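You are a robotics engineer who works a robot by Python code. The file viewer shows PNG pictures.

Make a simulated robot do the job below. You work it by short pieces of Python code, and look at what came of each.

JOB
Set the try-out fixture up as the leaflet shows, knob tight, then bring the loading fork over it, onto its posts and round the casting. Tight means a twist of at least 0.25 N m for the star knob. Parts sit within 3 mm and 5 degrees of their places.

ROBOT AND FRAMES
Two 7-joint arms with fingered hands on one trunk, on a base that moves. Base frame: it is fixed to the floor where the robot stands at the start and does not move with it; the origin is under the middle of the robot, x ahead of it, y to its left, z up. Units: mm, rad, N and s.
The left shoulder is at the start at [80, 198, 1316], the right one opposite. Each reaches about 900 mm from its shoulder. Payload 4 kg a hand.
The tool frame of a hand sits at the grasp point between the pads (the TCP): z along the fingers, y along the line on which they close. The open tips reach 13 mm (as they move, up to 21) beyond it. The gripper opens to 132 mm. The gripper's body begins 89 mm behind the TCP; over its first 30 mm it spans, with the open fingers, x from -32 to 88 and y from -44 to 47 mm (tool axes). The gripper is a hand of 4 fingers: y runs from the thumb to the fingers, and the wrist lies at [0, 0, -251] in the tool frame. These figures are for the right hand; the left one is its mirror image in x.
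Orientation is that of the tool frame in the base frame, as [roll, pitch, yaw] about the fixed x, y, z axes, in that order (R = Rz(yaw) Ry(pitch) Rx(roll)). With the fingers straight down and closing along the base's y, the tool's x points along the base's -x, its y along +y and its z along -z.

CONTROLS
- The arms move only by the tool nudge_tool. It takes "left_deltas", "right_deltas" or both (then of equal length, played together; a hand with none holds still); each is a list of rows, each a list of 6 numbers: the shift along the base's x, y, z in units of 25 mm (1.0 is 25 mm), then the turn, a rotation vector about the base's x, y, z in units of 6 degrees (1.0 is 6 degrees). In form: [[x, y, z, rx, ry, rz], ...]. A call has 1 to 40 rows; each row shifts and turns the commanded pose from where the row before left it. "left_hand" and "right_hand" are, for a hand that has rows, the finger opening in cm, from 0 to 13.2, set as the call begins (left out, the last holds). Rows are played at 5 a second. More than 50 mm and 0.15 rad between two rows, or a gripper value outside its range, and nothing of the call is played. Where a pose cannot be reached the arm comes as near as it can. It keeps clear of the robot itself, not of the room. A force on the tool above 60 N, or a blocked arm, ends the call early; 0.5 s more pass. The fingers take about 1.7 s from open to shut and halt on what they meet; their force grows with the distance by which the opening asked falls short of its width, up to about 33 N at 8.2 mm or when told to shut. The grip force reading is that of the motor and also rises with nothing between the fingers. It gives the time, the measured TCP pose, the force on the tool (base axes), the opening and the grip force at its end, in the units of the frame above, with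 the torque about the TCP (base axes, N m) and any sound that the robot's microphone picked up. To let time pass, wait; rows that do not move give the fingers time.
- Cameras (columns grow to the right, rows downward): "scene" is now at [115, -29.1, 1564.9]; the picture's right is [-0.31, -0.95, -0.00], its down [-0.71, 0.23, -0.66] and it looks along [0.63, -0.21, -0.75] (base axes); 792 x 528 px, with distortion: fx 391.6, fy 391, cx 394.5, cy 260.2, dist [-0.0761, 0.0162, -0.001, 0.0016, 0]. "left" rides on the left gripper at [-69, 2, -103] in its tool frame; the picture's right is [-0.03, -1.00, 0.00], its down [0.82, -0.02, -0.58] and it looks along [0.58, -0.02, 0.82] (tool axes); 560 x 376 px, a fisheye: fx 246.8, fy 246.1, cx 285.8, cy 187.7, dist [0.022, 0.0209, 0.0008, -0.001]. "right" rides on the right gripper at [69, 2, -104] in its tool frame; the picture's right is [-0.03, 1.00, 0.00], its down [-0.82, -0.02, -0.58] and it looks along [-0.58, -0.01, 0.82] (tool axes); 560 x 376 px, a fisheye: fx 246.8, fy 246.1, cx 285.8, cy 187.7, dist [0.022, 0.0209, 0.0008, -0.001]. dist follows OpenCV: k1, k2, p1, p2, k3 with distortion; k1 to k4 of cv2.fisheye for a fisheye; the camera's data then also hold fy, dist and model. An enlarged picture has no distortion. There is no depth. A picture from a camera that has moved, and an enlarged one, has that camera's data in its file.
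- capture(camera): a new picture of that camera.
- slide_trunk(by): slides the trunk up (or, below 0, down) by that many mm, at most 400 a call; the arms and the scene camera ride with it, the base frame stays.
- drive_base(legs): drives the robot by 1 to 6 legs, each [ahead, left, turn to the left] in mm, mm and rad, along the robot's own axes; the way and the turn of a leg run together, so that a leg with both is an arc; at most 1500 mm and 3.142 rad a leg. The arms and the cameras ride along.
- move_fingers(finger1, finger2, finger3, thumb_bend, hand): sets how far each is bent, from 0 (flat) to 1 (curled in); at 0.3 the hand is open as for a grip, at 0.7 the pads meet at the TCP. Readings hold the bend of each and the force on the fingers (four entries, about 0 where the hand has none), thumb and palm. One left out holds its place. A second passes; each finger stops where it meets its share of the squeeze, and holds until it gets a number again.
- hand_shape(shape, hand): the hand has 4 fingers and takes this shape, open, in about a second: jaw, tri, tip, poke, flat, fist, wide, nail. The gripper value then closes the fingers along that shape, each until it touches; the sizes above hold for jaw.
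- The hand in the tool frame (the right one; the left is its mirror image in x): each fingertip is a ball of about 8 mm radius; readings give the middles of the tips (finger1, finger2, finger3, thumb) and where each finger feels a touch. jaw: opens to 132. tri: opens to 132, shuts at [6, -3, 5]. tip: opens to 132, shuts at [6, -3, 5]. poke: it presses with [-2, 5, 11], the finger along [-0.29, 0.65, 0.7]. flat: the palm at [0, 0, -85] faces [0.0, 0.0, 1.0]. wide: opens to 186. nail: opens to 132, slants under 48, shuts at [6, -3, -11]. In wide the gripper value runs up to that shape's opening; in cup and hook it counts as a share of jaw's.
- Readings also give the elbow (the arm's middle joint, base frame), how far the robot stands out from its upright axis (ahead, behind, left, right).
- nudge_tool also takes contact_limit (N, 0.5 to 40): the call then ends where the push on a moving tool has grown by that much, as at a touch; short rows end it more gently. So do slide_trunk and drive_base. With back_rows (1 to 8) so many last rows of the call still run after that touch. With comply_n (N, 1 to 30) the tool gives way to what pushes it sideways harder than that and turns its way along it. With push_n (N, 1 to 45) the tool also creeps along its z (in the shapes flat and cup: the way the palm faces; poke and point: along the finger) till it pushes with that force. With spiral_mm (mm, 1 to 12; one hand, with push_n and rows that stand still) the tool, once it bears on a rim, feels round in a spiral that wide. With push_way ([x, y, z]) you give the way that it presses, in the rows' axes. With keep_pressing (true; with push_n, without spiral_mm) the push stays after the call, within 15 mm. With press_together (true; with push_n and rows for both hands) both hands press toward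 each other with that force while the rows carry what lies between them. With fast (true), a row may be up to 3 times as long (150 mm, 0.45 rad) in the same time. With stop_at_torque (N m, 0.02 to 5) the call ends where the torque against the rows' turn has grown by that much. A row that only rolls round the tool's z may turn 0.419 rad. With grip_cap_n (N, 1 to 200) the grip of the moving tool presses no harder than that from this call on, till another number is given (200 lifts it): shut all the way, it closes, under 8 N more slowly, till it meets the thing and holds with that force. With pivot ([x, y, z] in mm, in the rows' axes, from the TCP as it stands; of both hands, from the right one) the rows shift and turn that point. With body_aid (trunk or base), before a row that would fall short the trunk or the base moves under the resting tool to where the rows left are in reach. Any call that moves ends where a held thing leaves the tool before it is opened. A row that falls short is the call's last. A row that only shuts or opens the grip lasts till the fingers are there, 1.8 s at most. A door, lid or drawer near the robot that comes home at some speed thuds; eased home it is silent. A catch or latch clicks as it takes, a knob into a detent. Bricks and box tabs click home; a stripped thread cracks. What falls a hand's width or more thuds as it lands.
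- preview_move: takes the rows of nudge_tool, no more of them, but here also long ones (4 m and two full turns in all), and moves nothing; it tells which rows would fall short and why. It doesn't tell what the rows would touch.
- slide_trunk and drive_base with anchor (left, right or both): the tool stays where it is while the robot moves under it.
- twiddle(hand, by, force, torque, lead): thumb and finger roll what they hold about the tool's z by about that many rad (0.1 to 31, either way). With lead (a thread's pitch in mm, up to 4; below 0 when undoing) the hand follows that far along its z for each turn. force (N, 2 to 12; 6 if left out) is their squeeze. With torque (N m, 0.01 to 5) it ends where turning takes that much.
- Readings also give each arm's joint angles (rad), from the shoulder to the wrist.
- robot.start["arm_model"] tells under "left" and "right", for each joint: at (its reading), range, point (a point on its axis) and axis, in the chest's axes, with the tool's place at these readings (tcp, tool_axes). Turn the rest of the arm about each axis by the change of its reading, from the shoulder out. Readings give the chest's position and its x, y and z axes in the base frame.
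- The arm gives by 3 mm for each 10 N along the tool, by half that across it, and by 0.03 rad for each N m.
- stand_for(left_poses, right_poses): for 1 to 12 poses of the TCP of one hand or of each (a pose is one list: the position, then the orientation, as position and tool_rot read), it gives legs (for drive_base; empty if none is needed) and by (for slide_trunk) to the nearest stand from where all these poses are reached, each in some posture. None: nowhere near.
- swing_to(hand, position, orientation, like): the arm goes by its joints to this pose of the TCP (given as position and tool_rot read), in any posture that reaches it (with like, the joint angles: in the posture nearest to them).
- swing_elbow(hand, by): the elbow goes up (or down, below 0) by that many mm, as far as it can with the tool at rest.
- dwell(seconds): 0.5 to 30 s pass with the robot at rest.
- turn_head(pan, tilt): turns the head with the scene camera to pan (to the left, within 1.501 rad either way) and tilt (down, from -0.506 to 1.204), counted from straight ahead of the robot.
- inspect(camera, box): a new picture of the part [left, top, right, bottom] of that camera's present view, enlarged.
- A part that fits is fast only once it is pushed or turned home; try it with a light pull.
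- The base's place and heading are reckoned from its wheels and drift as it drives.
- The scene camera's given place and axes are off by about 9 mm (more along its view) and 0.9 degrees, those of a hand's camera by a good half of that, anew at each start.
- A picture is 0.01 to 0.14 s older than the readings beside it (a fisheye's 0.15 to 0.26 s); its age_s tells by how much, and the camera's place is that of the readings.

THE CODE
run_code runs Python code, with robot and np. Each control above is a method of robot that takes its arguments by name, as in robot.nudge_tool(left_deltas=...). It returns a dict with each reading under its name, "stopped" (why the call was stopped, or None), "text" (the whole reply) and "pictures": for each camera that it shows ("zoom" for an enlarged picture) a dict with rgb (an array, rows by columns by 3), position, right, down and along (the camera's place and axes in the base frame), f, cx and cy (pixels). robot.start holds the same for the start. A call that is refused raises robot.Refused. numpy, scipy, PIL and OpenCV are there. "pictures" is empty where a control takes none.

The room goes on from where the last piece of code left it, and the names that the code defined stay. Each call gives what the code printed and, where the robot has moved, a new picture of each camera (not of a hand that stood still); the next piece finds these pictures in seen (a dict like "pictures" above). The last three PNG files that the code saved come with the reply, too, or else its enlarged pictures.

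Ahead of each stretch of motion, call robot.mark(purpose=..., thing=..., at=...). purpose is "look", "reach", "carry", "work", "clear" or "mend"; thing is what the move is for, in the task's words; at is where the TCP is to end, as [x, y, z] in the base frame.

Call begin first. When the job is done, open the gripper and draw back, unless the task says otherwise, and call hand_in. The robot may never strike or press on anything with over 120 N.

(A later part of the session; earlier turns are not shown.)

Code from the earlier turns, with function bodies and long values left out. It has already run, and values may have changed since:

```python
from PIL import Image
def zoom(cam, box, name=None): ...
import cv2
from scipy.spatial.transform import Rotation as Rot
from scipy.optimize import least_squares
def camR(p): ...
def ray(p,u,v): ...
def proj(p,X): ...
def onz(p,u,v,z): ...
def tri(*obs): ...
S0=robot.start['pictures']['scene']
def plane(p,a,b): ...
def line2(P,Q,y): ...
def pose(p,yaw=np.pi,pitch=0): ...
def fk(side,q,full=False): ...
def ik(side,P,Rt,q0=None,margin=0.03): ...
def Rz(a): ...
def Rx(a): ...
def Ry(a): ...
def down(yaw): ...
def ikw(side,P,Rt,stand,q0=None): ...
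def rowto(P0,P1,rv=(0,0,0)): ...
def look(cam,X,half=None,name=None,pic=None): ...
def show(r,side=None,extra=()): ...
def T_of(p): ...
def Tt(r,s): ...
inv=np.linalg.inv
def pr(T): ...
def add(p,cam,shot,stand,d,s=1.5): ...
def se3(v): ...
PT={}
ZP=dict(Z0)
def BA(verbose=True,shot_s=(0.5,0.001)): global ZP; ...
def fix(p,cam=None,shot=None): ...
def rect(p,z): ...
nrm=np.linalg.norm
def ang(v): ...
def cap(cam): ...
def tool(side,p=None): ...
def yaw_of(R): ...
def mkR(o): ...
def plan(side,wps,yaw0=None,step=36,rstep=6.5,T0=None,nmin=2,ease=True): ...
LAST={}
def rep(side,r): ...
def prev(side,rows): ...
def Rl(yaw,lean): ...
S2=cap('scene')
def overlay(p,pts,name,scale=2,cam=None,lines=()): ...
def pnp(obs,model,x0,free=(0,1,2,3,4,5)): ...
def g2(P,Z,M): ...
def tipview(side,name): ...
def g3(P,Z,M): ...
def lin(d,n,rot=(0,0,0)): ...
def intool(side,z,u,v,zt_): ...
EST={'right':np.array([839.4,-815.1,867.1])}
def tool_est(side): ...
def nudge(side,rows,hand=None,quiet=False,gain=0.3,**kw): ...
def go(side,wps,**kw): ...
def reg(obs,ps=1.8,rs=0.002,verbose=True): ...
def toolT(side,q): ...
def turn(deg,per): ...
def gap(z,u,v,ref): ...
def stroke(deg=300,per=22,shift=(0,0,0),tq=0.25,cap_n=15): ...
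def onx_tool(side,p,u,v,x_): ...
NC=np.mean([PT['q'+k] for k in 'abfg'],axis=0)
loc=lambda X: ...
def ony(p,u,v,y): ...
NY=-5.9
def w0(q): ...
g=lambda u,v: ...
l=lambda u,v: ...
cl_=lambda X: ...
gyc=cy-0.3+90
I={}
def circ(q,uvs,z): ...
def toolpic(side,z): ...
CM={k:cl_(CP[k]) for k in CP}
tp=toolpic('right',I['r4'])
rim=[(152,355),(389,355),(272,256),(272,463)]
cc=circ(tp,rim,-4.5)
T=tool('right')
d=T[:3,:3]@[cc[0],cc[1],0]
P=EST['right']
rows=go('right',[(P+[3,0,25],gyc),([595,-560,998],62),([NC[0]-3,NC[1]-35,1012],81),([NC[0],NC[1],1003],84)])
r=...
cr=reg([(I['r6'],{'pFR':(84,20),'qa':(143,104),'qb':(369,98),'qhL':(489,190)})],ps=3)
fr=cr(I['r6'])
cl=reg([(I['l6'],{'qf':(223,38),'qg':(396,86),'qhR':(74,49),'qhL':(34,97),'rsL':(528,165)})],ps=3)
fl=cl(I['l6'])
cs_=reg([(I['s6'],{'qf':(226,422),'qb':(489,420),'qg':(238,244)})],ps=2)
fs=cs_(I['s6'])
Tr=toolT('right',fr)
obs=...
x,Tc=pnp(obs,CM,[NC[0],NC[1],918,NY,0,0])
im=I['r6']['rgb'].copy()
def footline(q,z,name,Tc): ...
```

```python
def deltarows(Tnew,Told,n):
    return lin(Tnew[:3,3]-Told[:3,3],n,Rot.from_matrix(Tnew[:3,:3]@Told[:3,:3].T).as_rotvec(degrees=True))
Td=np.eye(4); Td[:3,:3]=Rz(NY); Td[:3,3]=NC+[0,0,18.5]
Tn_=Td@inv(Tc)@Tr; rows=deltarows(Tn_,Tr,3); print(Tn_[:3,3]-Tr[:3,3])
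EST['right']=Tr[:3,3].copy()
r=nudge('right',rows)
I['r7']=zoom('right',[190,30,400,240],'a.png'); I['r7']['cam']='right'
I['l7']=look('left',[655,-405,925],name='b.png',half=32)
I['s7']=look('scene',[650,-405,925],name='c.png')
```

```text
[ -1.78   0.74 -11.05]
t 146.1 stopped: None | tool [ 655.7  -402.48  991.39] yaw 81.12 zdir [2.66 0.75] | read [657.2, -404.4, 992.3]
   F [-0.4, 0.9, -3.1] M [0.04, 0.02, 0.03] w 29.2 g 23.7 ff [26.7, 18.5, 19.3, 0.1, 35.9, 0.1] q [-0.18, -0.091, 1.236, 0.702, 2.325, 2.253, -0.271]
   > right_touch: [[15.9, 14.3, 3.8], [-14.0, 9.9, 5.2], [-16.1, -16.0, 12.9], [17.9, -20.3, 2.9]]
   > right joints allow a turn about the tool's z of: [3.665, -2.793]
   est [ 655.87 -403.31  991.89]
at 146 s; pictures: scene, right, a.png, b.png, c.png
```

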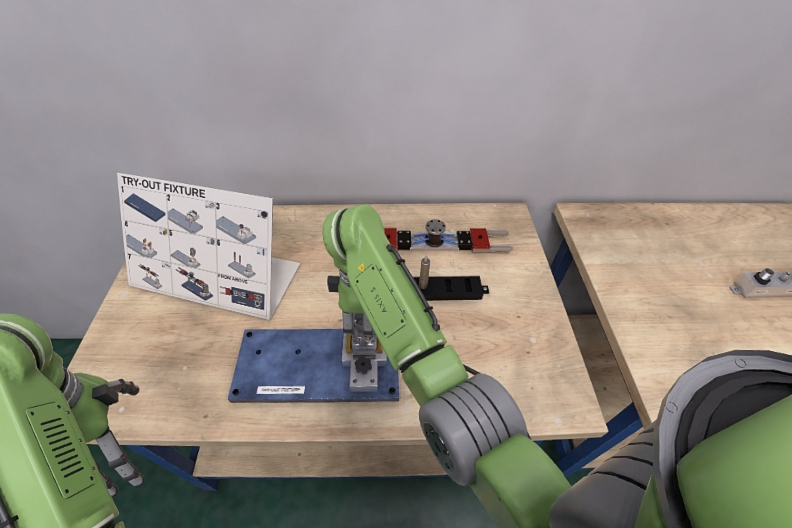

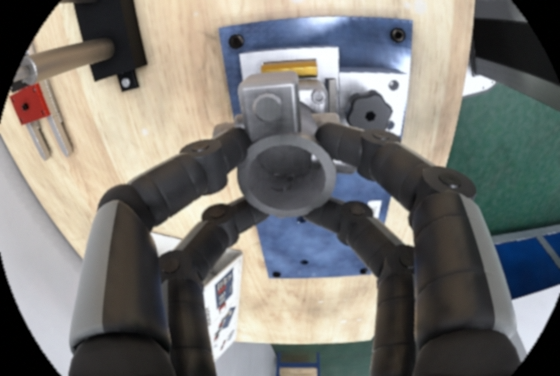

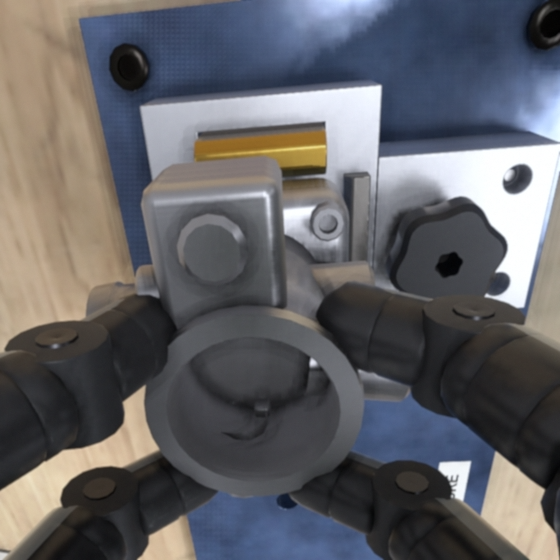

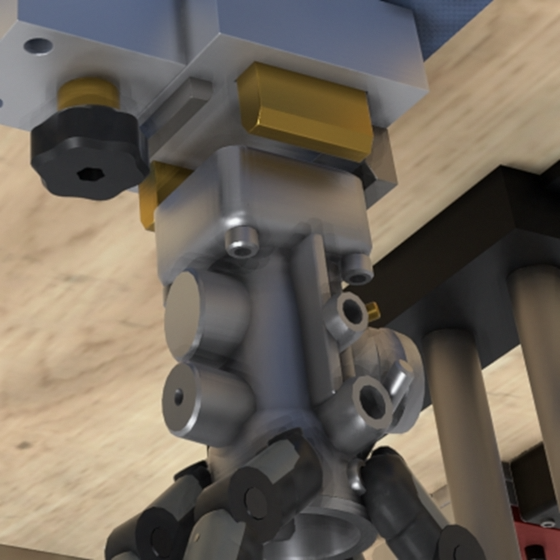

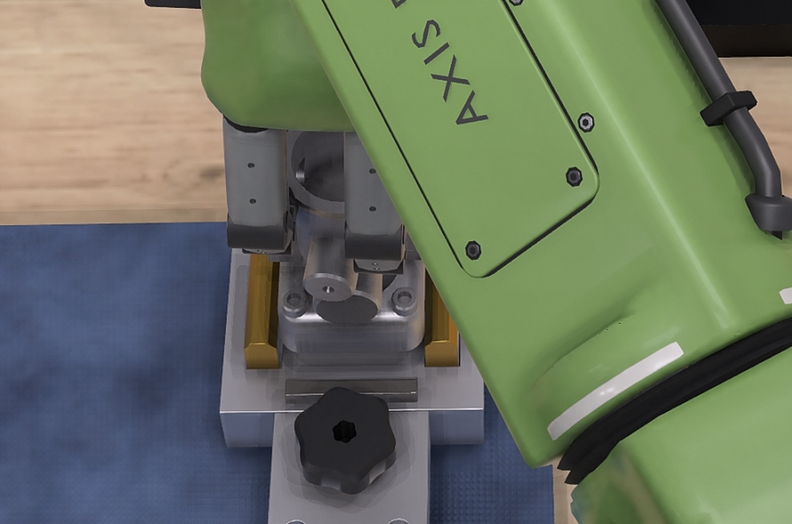

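```python
cr=reg([(I['r7'],{'pFR':(79,18),'qa':(140,106),'qb':(382,85),'qhL':(517,179)})],ps=3); fr=cr(I['r7'])
cl=reg([(I['l7'],{'qf':(219,33),'qg':(428,91),'qhR':(38,46)})],ps=3); fl=cl(I['l7'])
cs_=reg([(I['s7'],{'qf':(220,411),'qb':(484,409)})],ps=1); fs=cs_(I['s7'])
Tr=toolT('right',fr)
obs=[(fr,{'blk':(210,254),'scNR':(328,221)}),(fl,{'scNL':(241,250),'scFL':(359,275),'boss':(179,398),'lb':(372,403)}),(fs,{'scNL':(294,300),'scNR':(404,296),'boss':(328,290)})]
x,Tc=pnp(obs,CM,[NC[0],NC[1],908,NY,0,0]); off=loc(Tc[:3,3]); print('foot',off,'yaw off',x[3]-NY)
if nrm(off[:2])<2 and abs(x[3]-NY)<2:
    EST['right']=Tr[:3,3].copy(); d=NC-Tc[:3,3]
    r=nudge('right',lin([d[0],d[1],-1],1,(0,0,NY-x[3]))+lin([0,0,-21],8),contact_limit=6)
    I['l8']=look('left',[655,-405,925],name='b.png',half=32)
    I['s8']=look('scene',[650,-405,925],name='c.png')
```

```text
reg right shift(world) [ 1.04 -1.47 -0.19] rot [ 0.01  0.   -0.03] rms px 0.3
reg left shift(world) [ 1.4   1.92 -0.27] rot [ 0.02  0.02 -0.02] rms px 0.4
reg scene shift(world) [0.15 0.03 0.  ] rot [ 0.03 -0.01 -0.  ] rms px 0.3
fit [ 658.73 -406.06  908.     -5.99    0.19    0.25] rms px 1.65 max 3.3
foot [ 0.91 -0.54 18.65] yaw off -0.09015619215292592
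t 148.6 stopped: stopped in row 9 (right hand): the force on the tool changed by as much as was asked; the commanded pose now lies on the row's line, as far along as the tool got | tool [ 655.74 -403.5   973.36] yaw 80.98 zdir [2.7 0.7] | read [655.7, -405.1, 975.0]
   F [0.6, 0.8, -0.8] M [0.02, 0.0, -0.06] w 29.1 g 23.6 ff [28.1, 18.7, 20.5, 0.0, 35.4, 0.0] q [-0.18, -0.091, 1.185, 0.721, 2.356, 2.204, -0.239]
   > right_touch: [[17.1, 14.1, 4.2], [-13.9, 10.4, 4.8], [-16.2, -15.7, 12.4], [18.0, -20.0, 2.7]]
   > right joints allow a turn about the tool's z of: [3.491, -2.967]
   > stopped in row 9 (right hand): the force on the tool changed by as much as was asked; the commanded pose now lies on the row's line, as far along as the tool got
   est [ 655.83 -403.63  974.18]
at 149 s; pictures: scene, right, b.png, c.png
```

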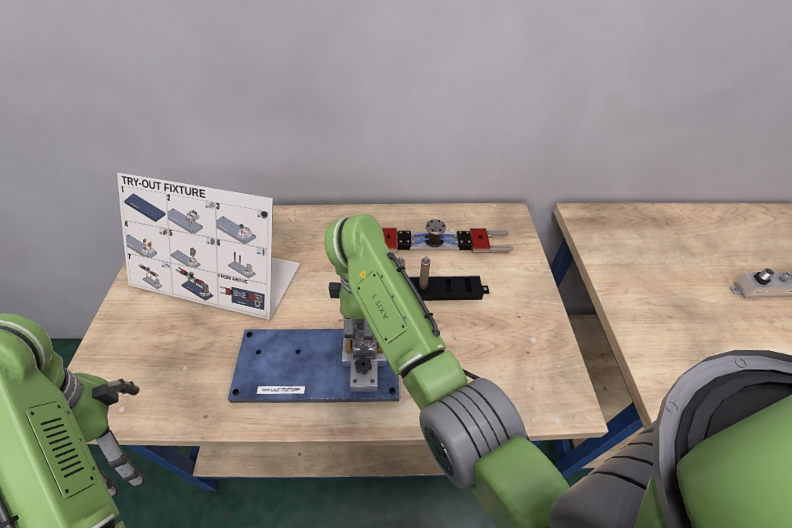

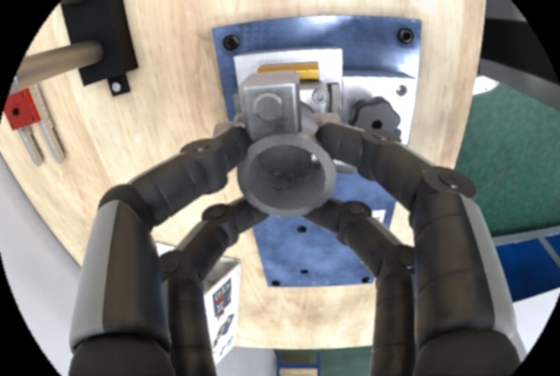

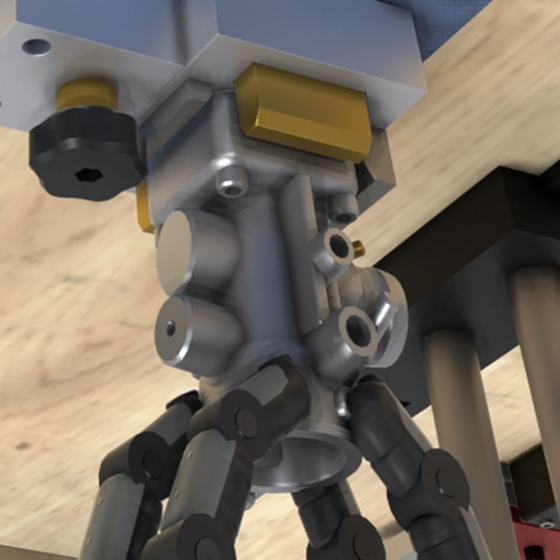

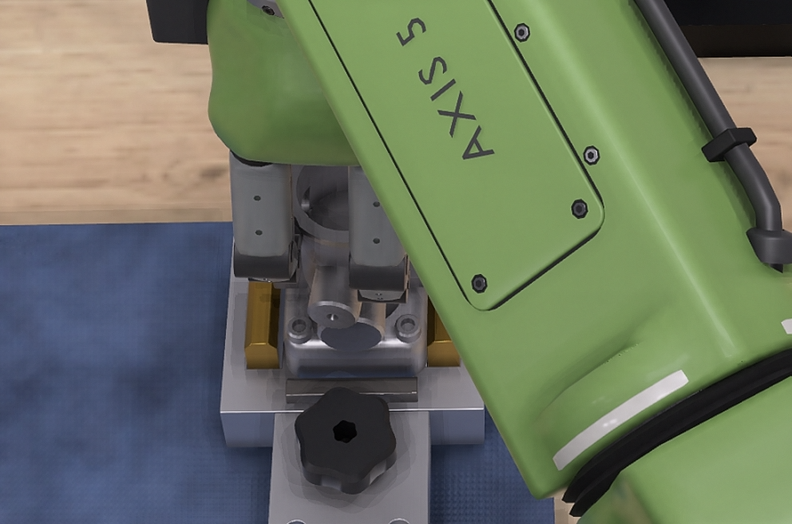

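```python
P=EST['right']
rows=go('right',[(P+[-1,0,25],(81,0.5,-2)),(P+[8,-10,48],(80,0,0))],step=25)
if prev('right',rows):
    robot.mark(purpose='clear',thing='casting',at=[664,-414,1022])
    r=nudge('right',[[0]*6],hand=5.0,quiet=True)
    r=nudge('right',rows)
    robot.mark(purpose='reach',thing='post',at=[830,-490,957])
    r=robot.drive_base(legs=[[122,-12,0.035]]); LAST['right']=r; rep('right',r); print(r['robot x, y, heading'],r['chest position'],r['left_position'])
    EST['right']=0.5*(tool('right')[:3,3]+r['right_position'])
    K_={}
    K_['l']=look('left',[655,-405,925],name='b.png',half=32)
    K_['s']=look('scene',[650,-405,925],name='c.png')
    K_['r']=look('right',[827,-535,920],name='a.png',half=70)
```

```text
4 rows: every row is in reach
t 151.3 stopped: None | tool [ 664.03 -413.11 1021.64] yaw 80.34 zdir [0.15 0.17] | read [663.0, -414.3, 1022.0]
   F [0.1, -0.7, -0.9] M [0.03, 0.03, 0.02] w 49.5 g 0.0 ff [0.0, 0.0, 0.0, 0.0, 0.0, 0.0] q [-0.15, -0.019, 1.293, 0.6, 2.243, 2.386, -0.374]
   > right joints allow a turn about the tool's z of: [3.665, -2.793]
   est [ 663.73 -413.65 1022.07]
t 153.2 stopped: None | tool [ 787.54 -373.93 1020.36] yaw 82.62 zdir [-0.17  0.16] | read [787.3, -375.1, 1021.3]
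   F [0.1, 0.0, 0.9] M [0.01, 0.0, -0.01] w 49.5 g 0.1 ff [0.0, 0.0, 0.0, 0.0, 0.1, 0.0] q [-0.15, -0.016, 1.293, 0.599, 2.243, 2.388, -0.375]
[224.1, -388.7, 0.249] [228.5, -385.7, 1399.0] [555.9, 5.6, 1048.3]
at 153 s; pictures: scene, right, left, b.png, c.png, a.png
```

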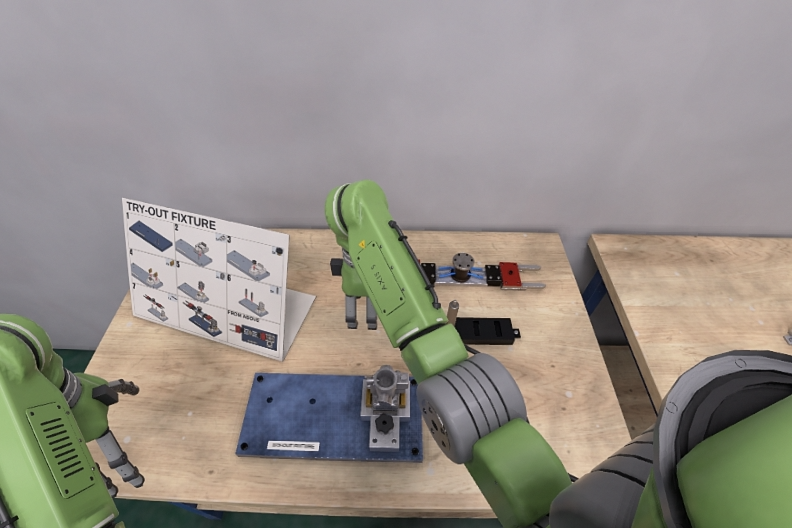

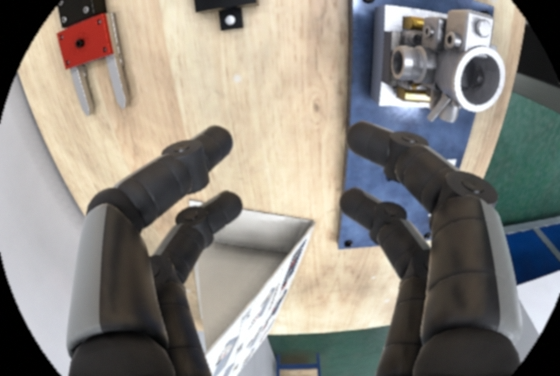

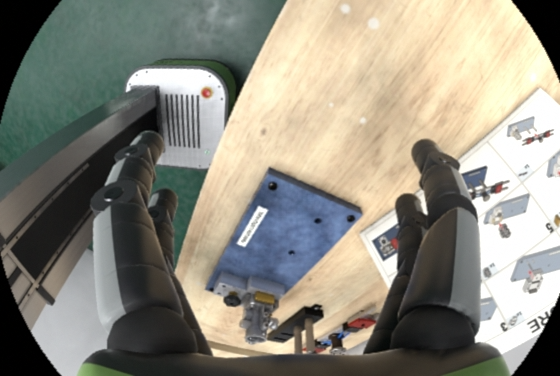

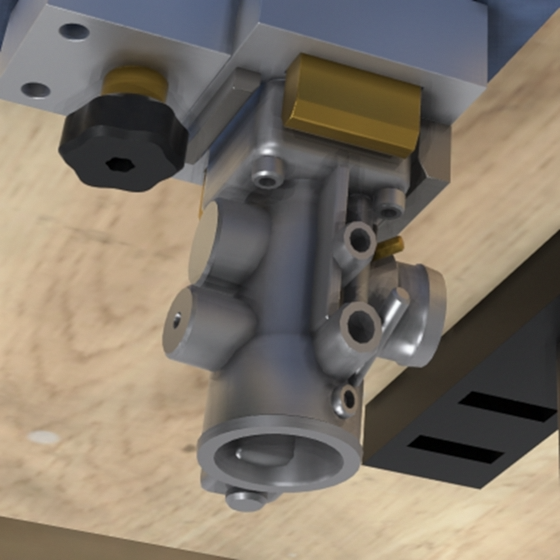

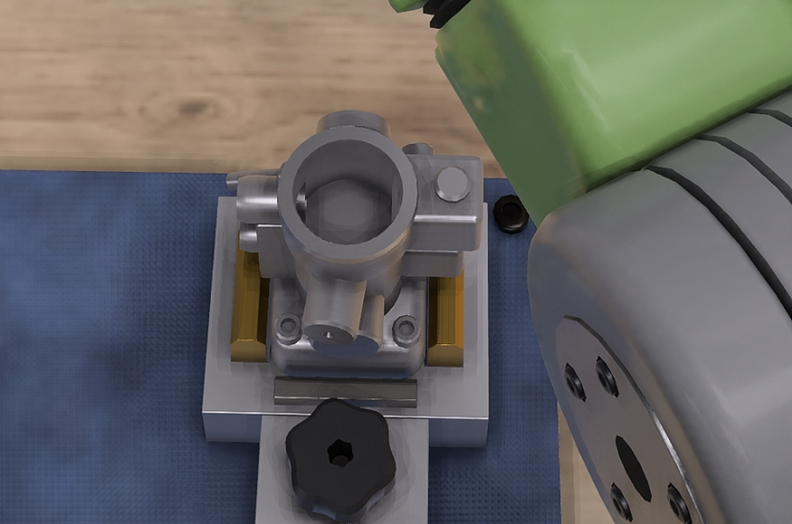

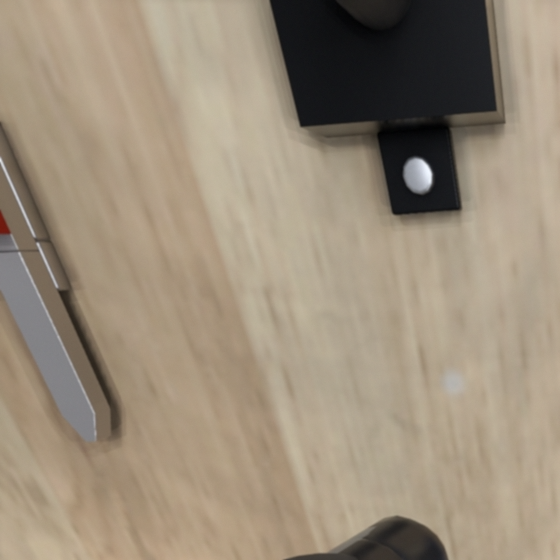

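```python
cr=reg([(K_['r'],{'kFL':(300,127),'kNL':(497,110),'rsL':(417,174)}),(cap('right'),{'pFL':(339,249)})],ps=5,rs=0.003); fr=cr(K_['r'])
cs_=reg([(K_['s'],{'qf':(202,411),'qb':(489,418),'qg':(218,197)}),(cap('scene'),{'phole1':(269.5,400.5),'phole2':(312,401.5),'pNL':(236.5,456)})],ps=5,rs=0.003); fs=cs_(K_['s'])
cl=reg([(K_['l'],{'qf':(260,25),'qg':(487,78),'qhR':(74,31),'qhL':(36,90),'kFR':(481,488)})],ps=5,rs=0.003); fl=cl(K_['l'])
x,Tc=pnp([(fl,{'scNL':(267,179),'scFL':(390,210),'boss':(177,320),'lb':(361,327),'blk':(245,502),'tube':(280,458)}),(fs,{'scNL':(288,326),'scNR':(406,327),'boss':(328,335),'blk':(452,183),'tube':(348,191)})],CM,[NC[0],NC[1],889,NY,0,0])
print('casting in nest',loc(Tc[:3,3]),x[3]-NY)
Tr=toolT('right',fr); print(Tr[:3,3],EST['right'])
```

```text
reg right shift(world) [ 0.3  -1.31  0.72] rot [ 0.01 -0.14  0.13] rms px 1.0
reg scene shift(world) [ 0.14 -0.79 -0.56] rot [0.01 0.06 0.14] rms px 0.8
reg left shift(world) [ 0.68 -0.13  0.36] rot [0.05 0.09 0.16] rms px 2.5
fit [ 657.92 -405.66  890.5    -6.74    0.04    0.04] rms px 1.05 max 2.9
casting in nest [ 0.06 -0.22  1.15] -0.8412829858204391
[ 788.09 -375.3  1021.07] [ 787.42 -374.52 1020.83]
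at 153 s; pictures: none, as the robot has not moved
```

```python
EST['right']=Tr[:3,3].copy()
py_=84.0
def tcp_for(pt,yaw,x=18): return np.array(pt,float)-down(yaw)@[x,0,0]
pL=PT['postL'].copy(); pR=PT['postR'].copy()
tg=tcp_for(pL,py_); 
rows=go('right',[([tg[0]-3,tg[1]+15,1002],py_),([tg[0],tg[1],985],py_)])
if prev('right',rows):
    r=nudge('right',rows,hand=4.2)
    K_['r2']=zoom('right',[190,10,390,210],'a.png'); K_['r2']['cam']='right'
    K_['l2']=look('left',[829,-506,920],name='b.png',half=32)
    K_['s2']=look('scene',[829,-520,930],name='c.png')
```

```text
6 rows: every row is in reach
t 154.8 stopped: None | tool [ 826.88 -487.41  985.32] yaw 84.02 zdir [0.22 0.32] | read [827.7, -487.6, 987.0]
   F [0.1, 0.7, -0.1] M [0.0, -0.01, 0.03] w 42.0 g 0.0 ff [0.0, 0.0, 0.0, 0.1, 0.0, 0.0] q [0.103, 0.031, 1.175, 0.588, 2.344, 2.243, -0.555]
   > right joints allow a turn about the tool's z of: [3.84, -2.618]
   est [ 830.49 -487.9   985.35]
at 155 s; pictures: scene, right, a.png, b.png, c.png
```

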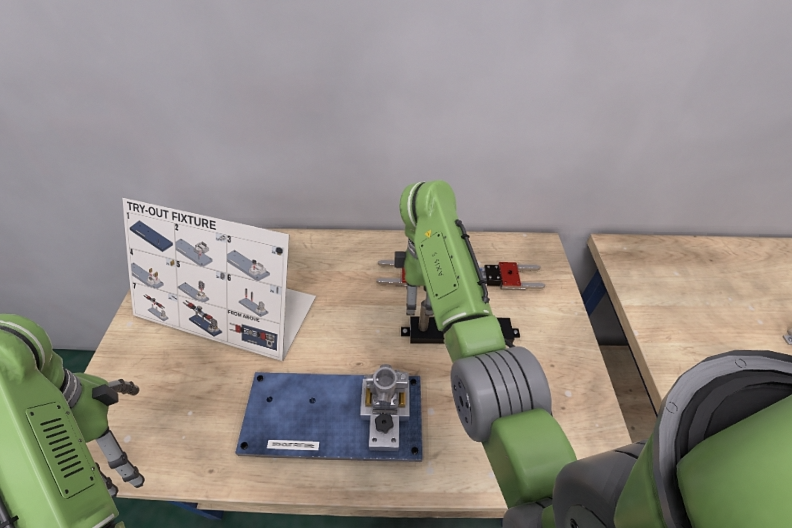

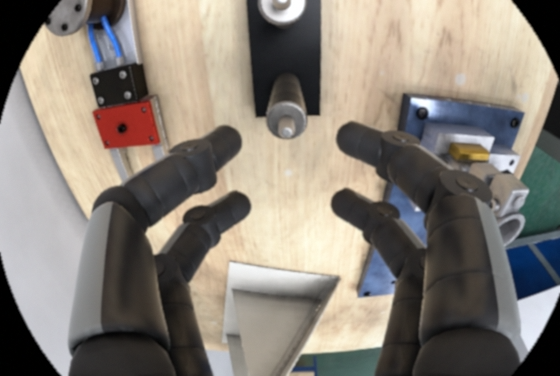

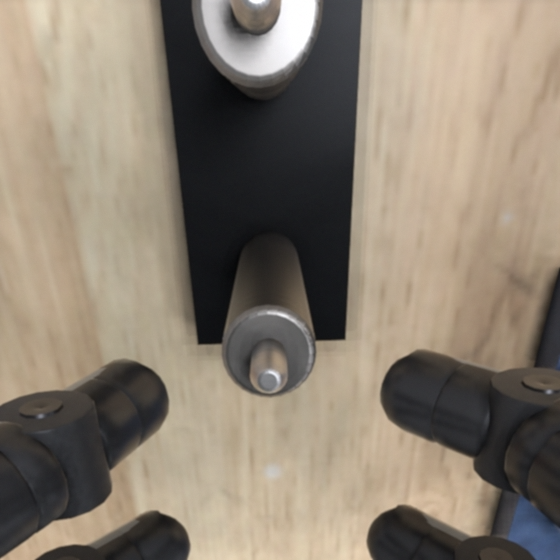

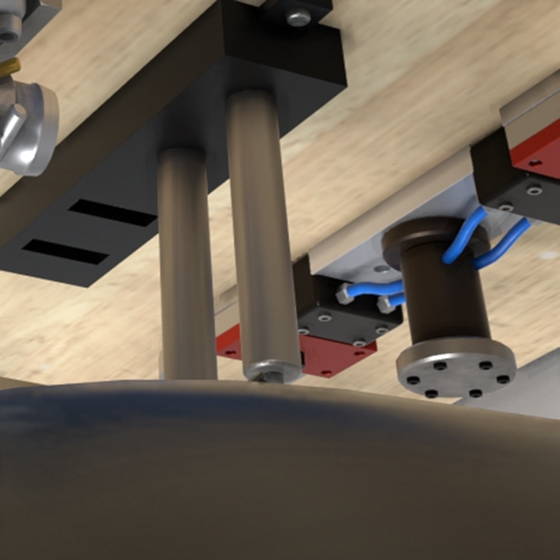

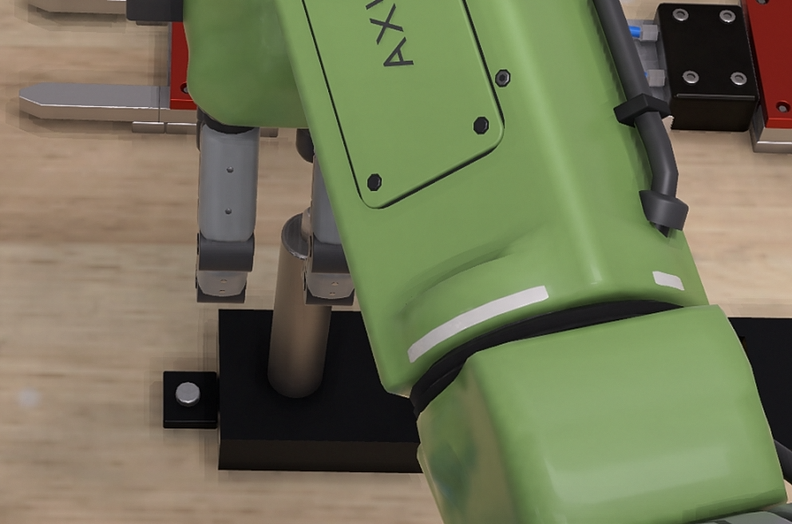

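```python
cr=reg([(K_['r2'],{'kFL':(198,344),'kNL':(345,340),'postL':(269,380)}),(cap('right'),{'pFR':(403.5,94),'pFL':(359,297)})],ps=3,rs=0.003); fr=cr(K_['r2']); Tr=toolT('right',fr); print('tool',Tr[:3,3])
cl=reg([(K_['l2'],{'kFL':(347,84),'kNL':(223,60),'kFR':(95,288),'rsL':(298,19)})],ps=3,rs=0.003); fl=cl(K_['l2'])
o,d=ray(fl,272,371); t=(pL[:2]-o[:2])@d[:2]/(d[:2]@d[:2]); zs=(o+t*d)[2]; print('shoulder of post',o+t*d)
cc=circ(fr,[(222,350),(316,350),(269,305),(269,396)],zs); print(cc,pL)
print('in tool',(inv(Tr)@np.r_[cc[:2],zs,1])[:3])
```

```text
reg right shift(world) [ 3.49 -1.55  3.28] rot [-0.15  0.28  0.31] rms px 2.8
tool [ 829.81 -488.63  988.79]
reg left shift(world) [ 2.97  4.63 -0.09] rot [ 0.04 -0.    0.49] rms px 2.8
shoulder of post [ 828.52 -506.72  960.47]
[ 829.32 -506.09   10.93] [ 829.98 -505.98  975.44]
in tool [17.66 -1.46 28.16]
at 155 s; pictures: none, as the robot has not moved
```

```python
T=tool('right'); d=T[:3,:3]@[0,-1.45,0]; d[2]=-31
EST['right']=np.array([829.8,-488.3,986.5])
r=nudge('right',lin(d,4),hand=3.4)
K_['r3']=zoom('right',[230,85,350,205],'a.png'); K_['r3']['cam']='right'
K_['s3']=look('scene',[829,-520,930],name='c.png')
```

```text
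t 156.1 stopped: None | tool [ 830.43 -487.96  952.69] yaw 83.98 zdir [0.22 0.12] | read [830.6, -487.9, 954.1]
   F [0.2, 0.3, -0.5] M [-0.01, 0.01, 0.02] w 33.9 g 0.0 ff [0.1, 0.0, 0.0, 0.0, 0.0, 0.0] q [0.103, 0.051, 1.075, 0.609, 2.402, 2.145, -0.496]
   > right joints allow a turn about the tool's z of: [3.665, -2.618]
   est [ 831.02 -488.3   954.87]
at 156 s; pictures: scene, right, a.png, c.png
```

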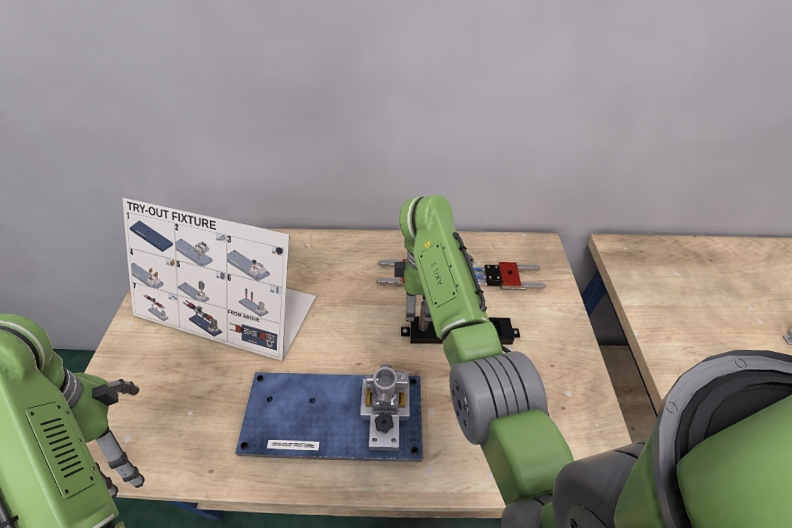

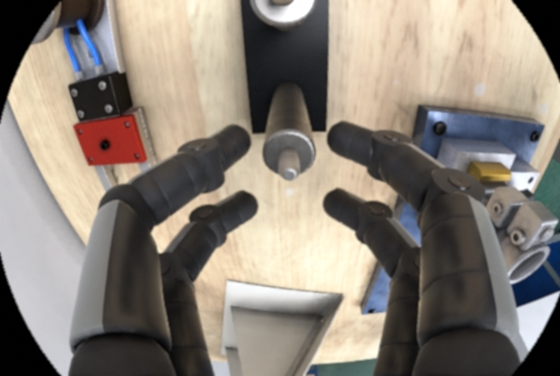

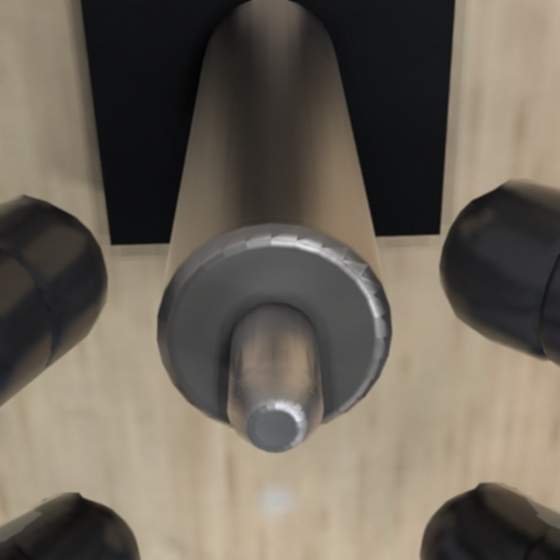

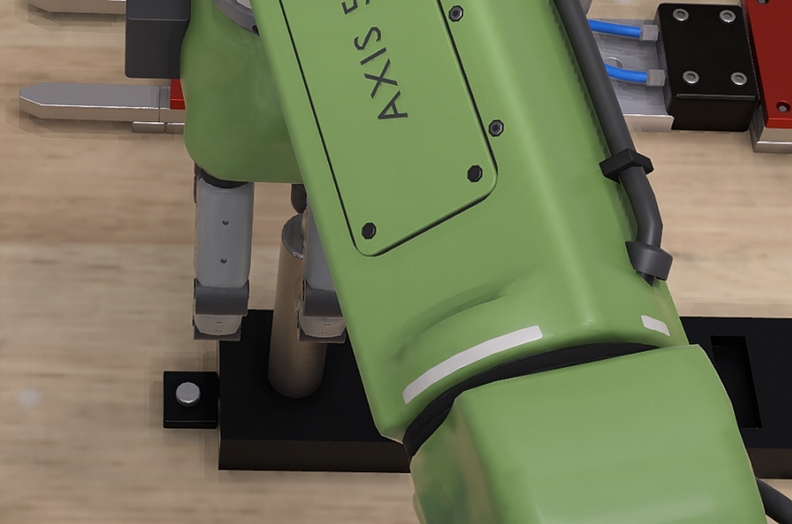

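```python
tp=toolpic('right',K_['r3']); rim=[(157,330),(392,330),(275,223),(205,407),(345,407)]
for z_ in (-8,-6,-4): print(z_,circ(tp,rim,z_), 'tip',onz(tp,275,427,z_-15))
print('base',onz(tp,271,0,954.5-865.8))
sol=[(abs(circ(tp,rim,z_)[2]-11),z_) for z_ in np.arange(-12,2,0.25)]; z_=min(sol)[1]; cc=circ(tp,rim,z_); print(z_,cc)
```

```text
-8 [16.64 -0.59 10.64] tip [ 15.7   -0.73 -23.  ]
-6 [15.62 -0.59 10.88] tip [ 14.45  -0.74 -21.  ]
-4 [14.6  -0.59 11.12] tip [ 13.19  -0.75 -19.  ]
base [26.6  -0.06 88.7 ]
-5.0 [15.11 -0.59 11.  ]
at 156 s; pictures: none, as the robot has not moved
```

```python
T=tool('right'); d=T[:3,:3]@[-2.6,-0.5,0]; d[2]=0
r=nudge('right',lin(d,1)+[[0]*6]*8,hand=0,grip_cap_n=14); print(r['right_fingertips'])
K_['r4']=zoom('right',[230,85,350,205],'a.png'); K_['r4']['cam']='right'
```

```text
t 158.3 stopped: None | tool [ 831.41 -484.52  953.45] yaw 84.06 zdir [0.32 0.42] | read [831.5, -485.2, 954.1]
   F [0.3, -0.4, -0.2] M [0.03, 0.01, 0.02] w 12.4 g 12.4 ff [9.3, 0.0, 0.0, 0.1, 9.2, 0.1] q [0.098, 0.059, 1.068, 0.607, 2.403, 2.143, -0.489]
   > left_mean force: [-0.12, 0.2, 0.16]
   > right_mean force: [-0.38, -0.07, 0.17]
   > right_touch: [[19.8, 10.8, 3.9], -, -, [19.8, -9.3, 3.8]]
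   > right joints allow a turn about the tool's z of: [3.665, -2.618]
   est [ 831.69 -485.49  954.54]
[[17.6, 16.0, 3.9], [-18.3, 4.2, 4.7], [-18.3, -7.2, 4.3], [18.2, -15.9, 4.4]]
at 158 s; pictures: scene, right, a.png
```

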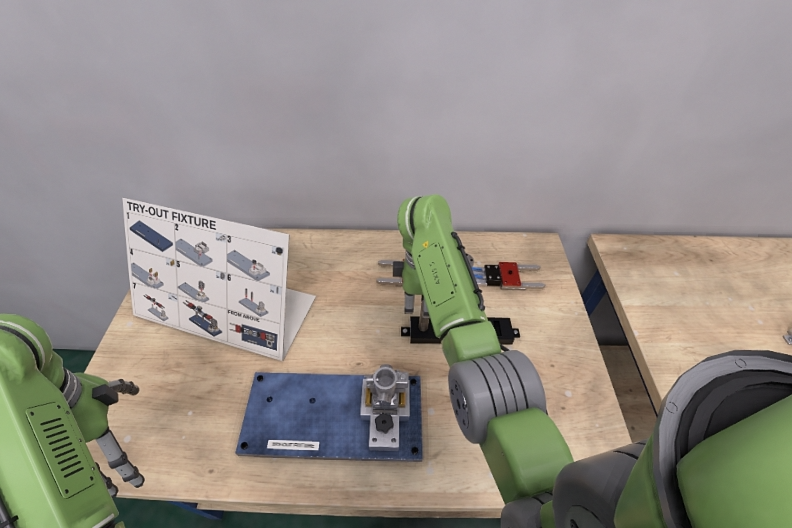

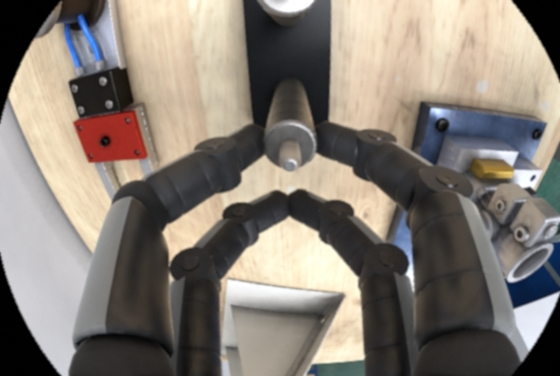

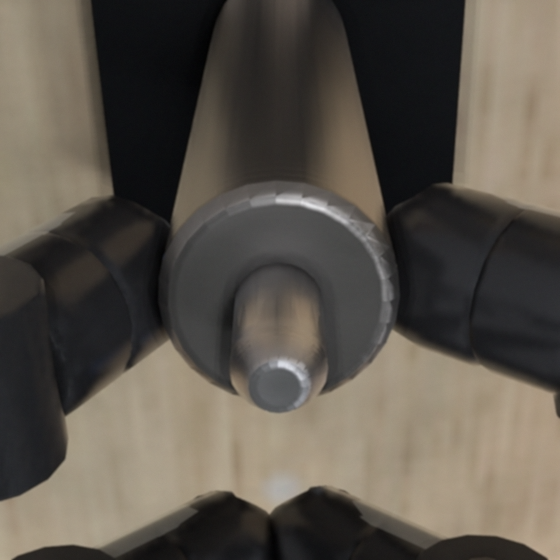

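```python
def w_leaf():
    q=fix(S2,'scene','S2'); print('leaflet foot',onz(q,268,343,ZP['table']),onz(q,302,276,ZP['table']),onz(q,107,302,ZP['table']))
    print('leaflet top right',tri((q,271,204),(w0(fix(S0,'scene','S0')),361,127)))
w_leaf()
P=EST['right']; h1=PT['phole1'].copy(); h2=PT['phole2'].copy()
tg=tcp_for(h1,py_,19.5)
rows=go('right',[(P+[0,0,22],py_),(P+[-14,22,36],py_),([755,-365,990],py_),([700,-225,988],py_),([tg[0],tg[1],978],py_)],step=32)
if prev('right',rows):
    robot.mark(purpose='carry',thing='post',at=[float(tg[0]),float(tg[1]),950])
    r=nudge('right',lin([0,0,3],1)+go('right',[(P+[0,0,19],py_),(P+[-14,22,33],py_),([755,-365,987],py_),([700,-225,985],py_),([tg[0],tg[1],975],py_)],step=32),grip_cap_n=20)
    K_['r5']=zoom('right',[215,35,365,185],'a.png'); K_['r5']['cam']='right'
    K_['l5']=look('left',h1+[0,0,45],name='b.png',half=50)
    K_['s5']=look('scene',h1+[0,-20,30],name='c.png')
```

```text
leaflet foot [ 781.65 -177.89  842.46] [ 959.44 -245.6   842.46] [932.57 218.5  842.46]
leaflet top right (array([ 916.32, -234.33, 1107.2 ]), [0.7, 0.7])
14 rows: every row is in reach
t 162.5 stopped: None | tool [ 685.64 -143.12  975.76] yaw 83.98 zdir [-0.21 -0.51] | read [685.7, -142.9, 977.4]
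   F [-0.4, 0.5, -3.1] M [0.08, -0.01, -0.01] w 11.5 g 20.3 ff [15.8, 0.0, 0.1, 0.1, 15.6, 0.0] q [-0.646, 0.36, 0.792, 0.602, 2.363, 2.197, 0.22]
   > right_touch: [[20.7, 10.0, 4.2], -, -, [18.7, -10.1, 4.1]]
   > right joints allow a turn about the tool's z of: [2.967, -3.316]
   est [ 684.54 -144.77  977.57]
at 163 s; pictures: scene, right, a.png, b.png, c.png
```

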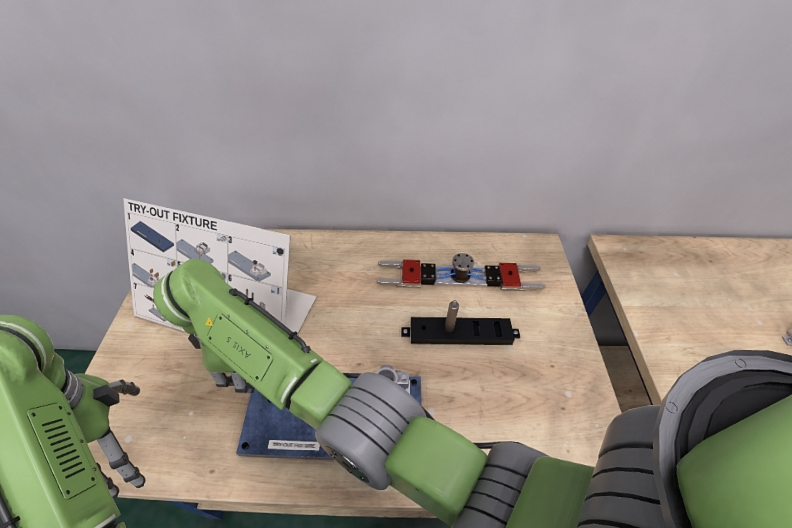

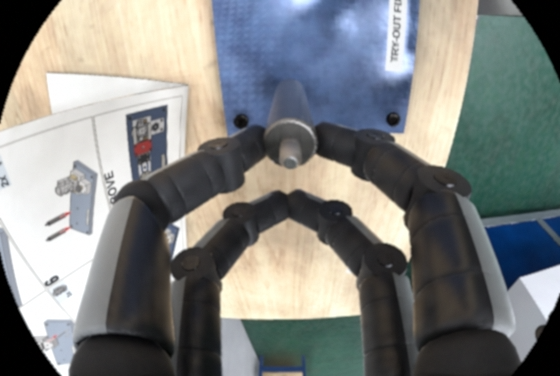

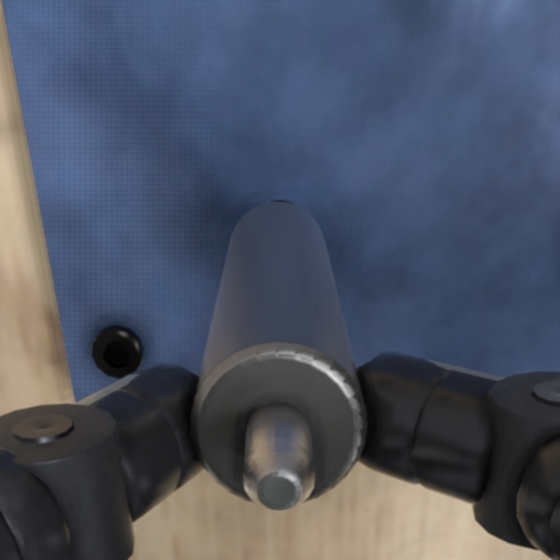

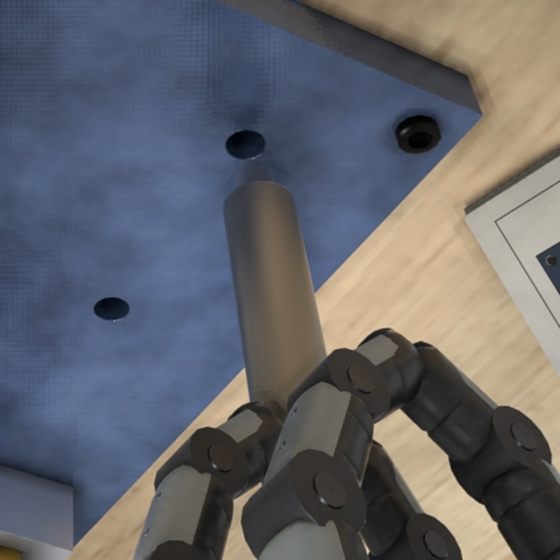

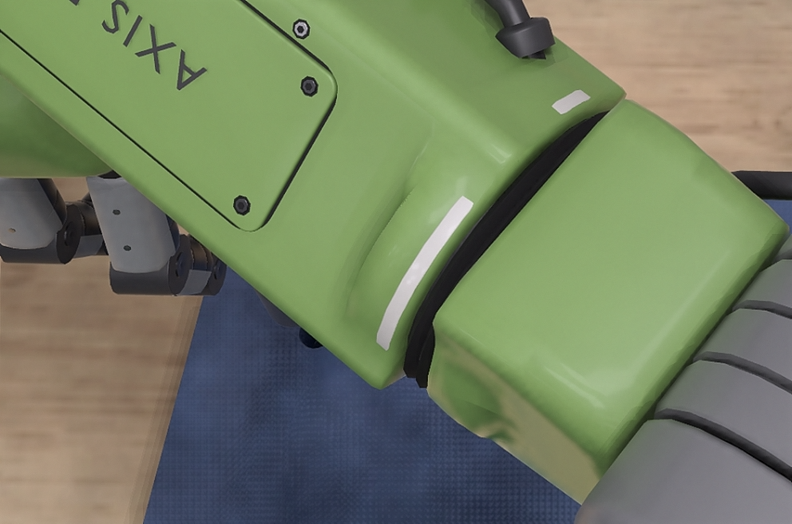

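```python
K_['l6']=look('left',h1+[0,0,18],name='b.png',half=20)
K_['r6']=zoom('right',[262,56,322,116],'a.png'); K_['r6']['cam']='right'
K_['r7']=zoom('right',[205,0,435,150],'c.png'); K_['r7']['cam']='right'
```

```text
at 163 s; pictures: b.png, a.png, c.png
```

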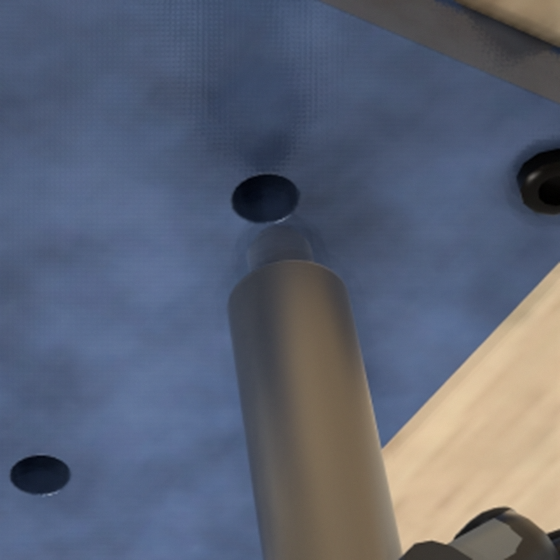

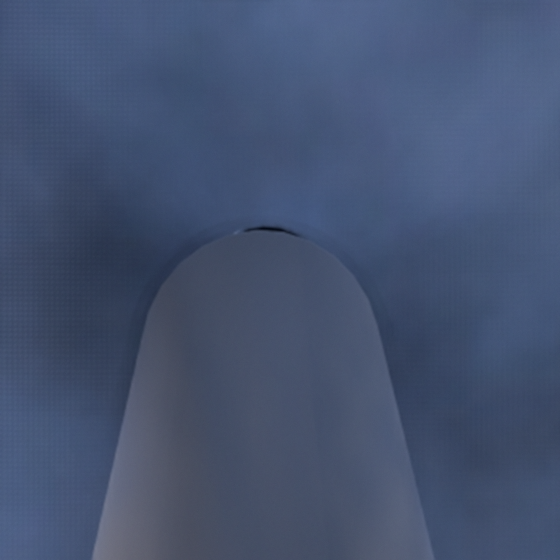

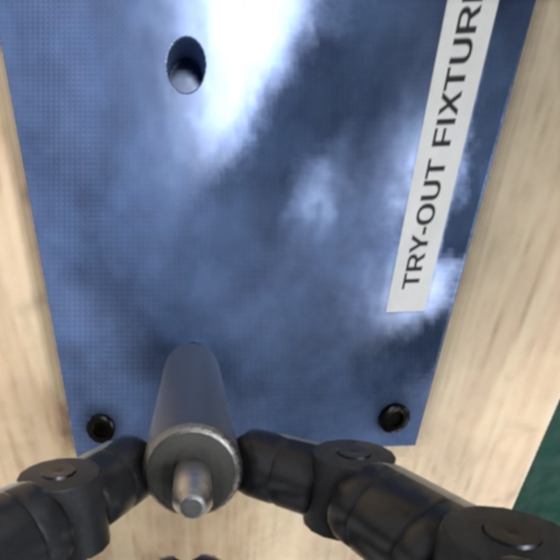

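```python
def fitpost(edges,rims,x0,R0=10.5,tips=(),L=110):
    def f(x):
        Bp=x[:3]; a=np.array([x[3],x[4],1.]); a/=nrm(a); o_=[]
        for q,u,v in edges:
            o,d=ray(q,u,v); n=np.cross(d,a); o_.append(abs((Bp-o)@n)/nrm(n)-x[5])
        for q,u,v in rims:
            o,d=ray(q,u,v); t=(Bp-o)@a/(d@a); o_.append(nrm(o+t*d-Bp)-x[5])
        for q,u,v in tips:
            o,d=ray(q,u,v); w=Bp+a*x[6]-o; o_+=list(w-d*(w@d))
        return np.r_[o_,(x[5]-R0)*0.1,(x[6]-L)*0.05]
    s=least_squares(f,np.r_[x0,0,0,R0,L]); x=s.x
    print('post foot',x[:3],'lean deg',np.degrees(x[3:5]),'R %.2f L %.1f'%(x[5],x[6]),'rms mm %.2f'%np.sqrt(np.mean(s.fun**2))); return x
cl=reg([(K_['l6'],{'phole1':(265,198),'phole2':(40,474)}),(K_['l5'],{'phole1':(245,144),'phole2':(112,308),'pFL':(483,114)})],ps=3,rs=0.003); l6=cl(K_['l6']); l5=cl(K_['l5'])
cr=reg([(K_['r7'],{'phole2':(186,65),'plTL':(387,311),'plBL':(424,311),'pNL':(416,445)})],ps=3,rs=0.003); r6=cr(K_['r6']); r5=cr(K_['r5']); Tr=toolT('right',r6); print('tool',Tr[:3,3])
print('hole radius',circ(l6,[(232,199),(299,197),(265,174),(265,222)],h1[2]),'hole edge in hand cam',onz(r6,266,226,h1[2])-h1)
x=fitpost([(l6,229,305),(l6,262,558),(l6,347,295),(l6,399,555),(l5,248,390),(l5,325,355),(r6,145,325),(r6,93,558),(r6,377,325),(r6,434,558),(r5,202,370),(r5,353,370)],[(l6,288,260),(r6,264,230)],h1+[0,0,27],tips=[(r5,279,490)])
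a=np.array([x[3],x[4],1.]); o,d=ray(l6,279,224); print('spigot tip seen',[ (o+d*((x[:3]-a*k-o)@a)/(d@a)-(x[:3]-a*k)).round(1) for k in (10,12,14)])
print('foot - hole',x[:3]-h1,'spigot end - hole',x[:3]-12*a-h1)
```

```text
reg left shift(world) [ 0.69 -0.03 -0.07] rot [0.03 0.01 0.09] rms px 0.3
reg right shift(world) [ 0.58 -1.46 -0.4 ] rot [ 0.03 -0.03  0.02] rms px 0.5
tool [ 686.27 -144.64  975.34]
hole radius [ 682.15 -164.99    6.29] hole edge in hand cam [-0.89 -6.14  0.  ]
post foot [ 682.97 -164.6   888.43] lean deg [ 0.65 -0.67] R 10.66 L 112.0 rms mm 0.13
spigot tip seen [array([-4.5,  8.4,  0.2]), array([-3.4,  6.7,  0.1]), array([-2.3,  5. ,  0.1])]
foot - hole [ 0.94  0.32 26.83] spigot end - hole [ 0.81  0.46 14.83]
at 163 s; pictures: none, as the robot has not moved
```

```python
def postmove(x,Tr,hole,hfoot):
    a=np.array([x[3],x[4],1.]); a/=nrm(a); Rm=Rot.from_rotvec(np.cross(a,[0,0,1])).as_matrix()
    Tn_=np.eye(4); Tn_[:3,:3]=Rm@Tr[:3,:3]; Tn_[:3,3]=Rm@(Tr[:3,3]-x[:3])+hole+[0,0,hfoot]; return Tn_
EST['right']=Tr[:3,3].copy()
Tn_=postmove(x,Tr,h1,16.5); print(Tn_[:3,3]-Tr[:3,3])
r=nudge('right',deltarows(Tn_,Tr,3))
K_['l7']=look('left',h1+[0,0,18],name='b.png',half=20)
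K_['r8']=zoom('right',[205,0,435,150],'c.png'); K_['r8']['cam']='right'
```

```text
[ -1.94   0.7  -10.53]
t 163.7 stopped: None | tool [ 683.33 -143.81  966.05] yaw 83.92 zdir [ 0.67 -0.99] | read [682.8, -144.3, 967.7]
   F [1.3, -0.8, -2.8] M [0.05, -0.02, 0.01] w 11.5 g 19.7 ff [15.7, 0.1, 0.1, 0.0, 15.6, 0.2] q [-0.656, 0.349, 0.775, 0.614, 2.361, 2.171, 0.246]
   > right_touch: [[20.4, 11.0, 4.1], -, -, [18.9, -9.8, 4.2]]
   > right joints allow a turn about the tool's z of: [2.793, -3.316]
   est [ 683.95 -143.97  965.42]
at 164 s; pictures: scene, right, b.png, c.png
```

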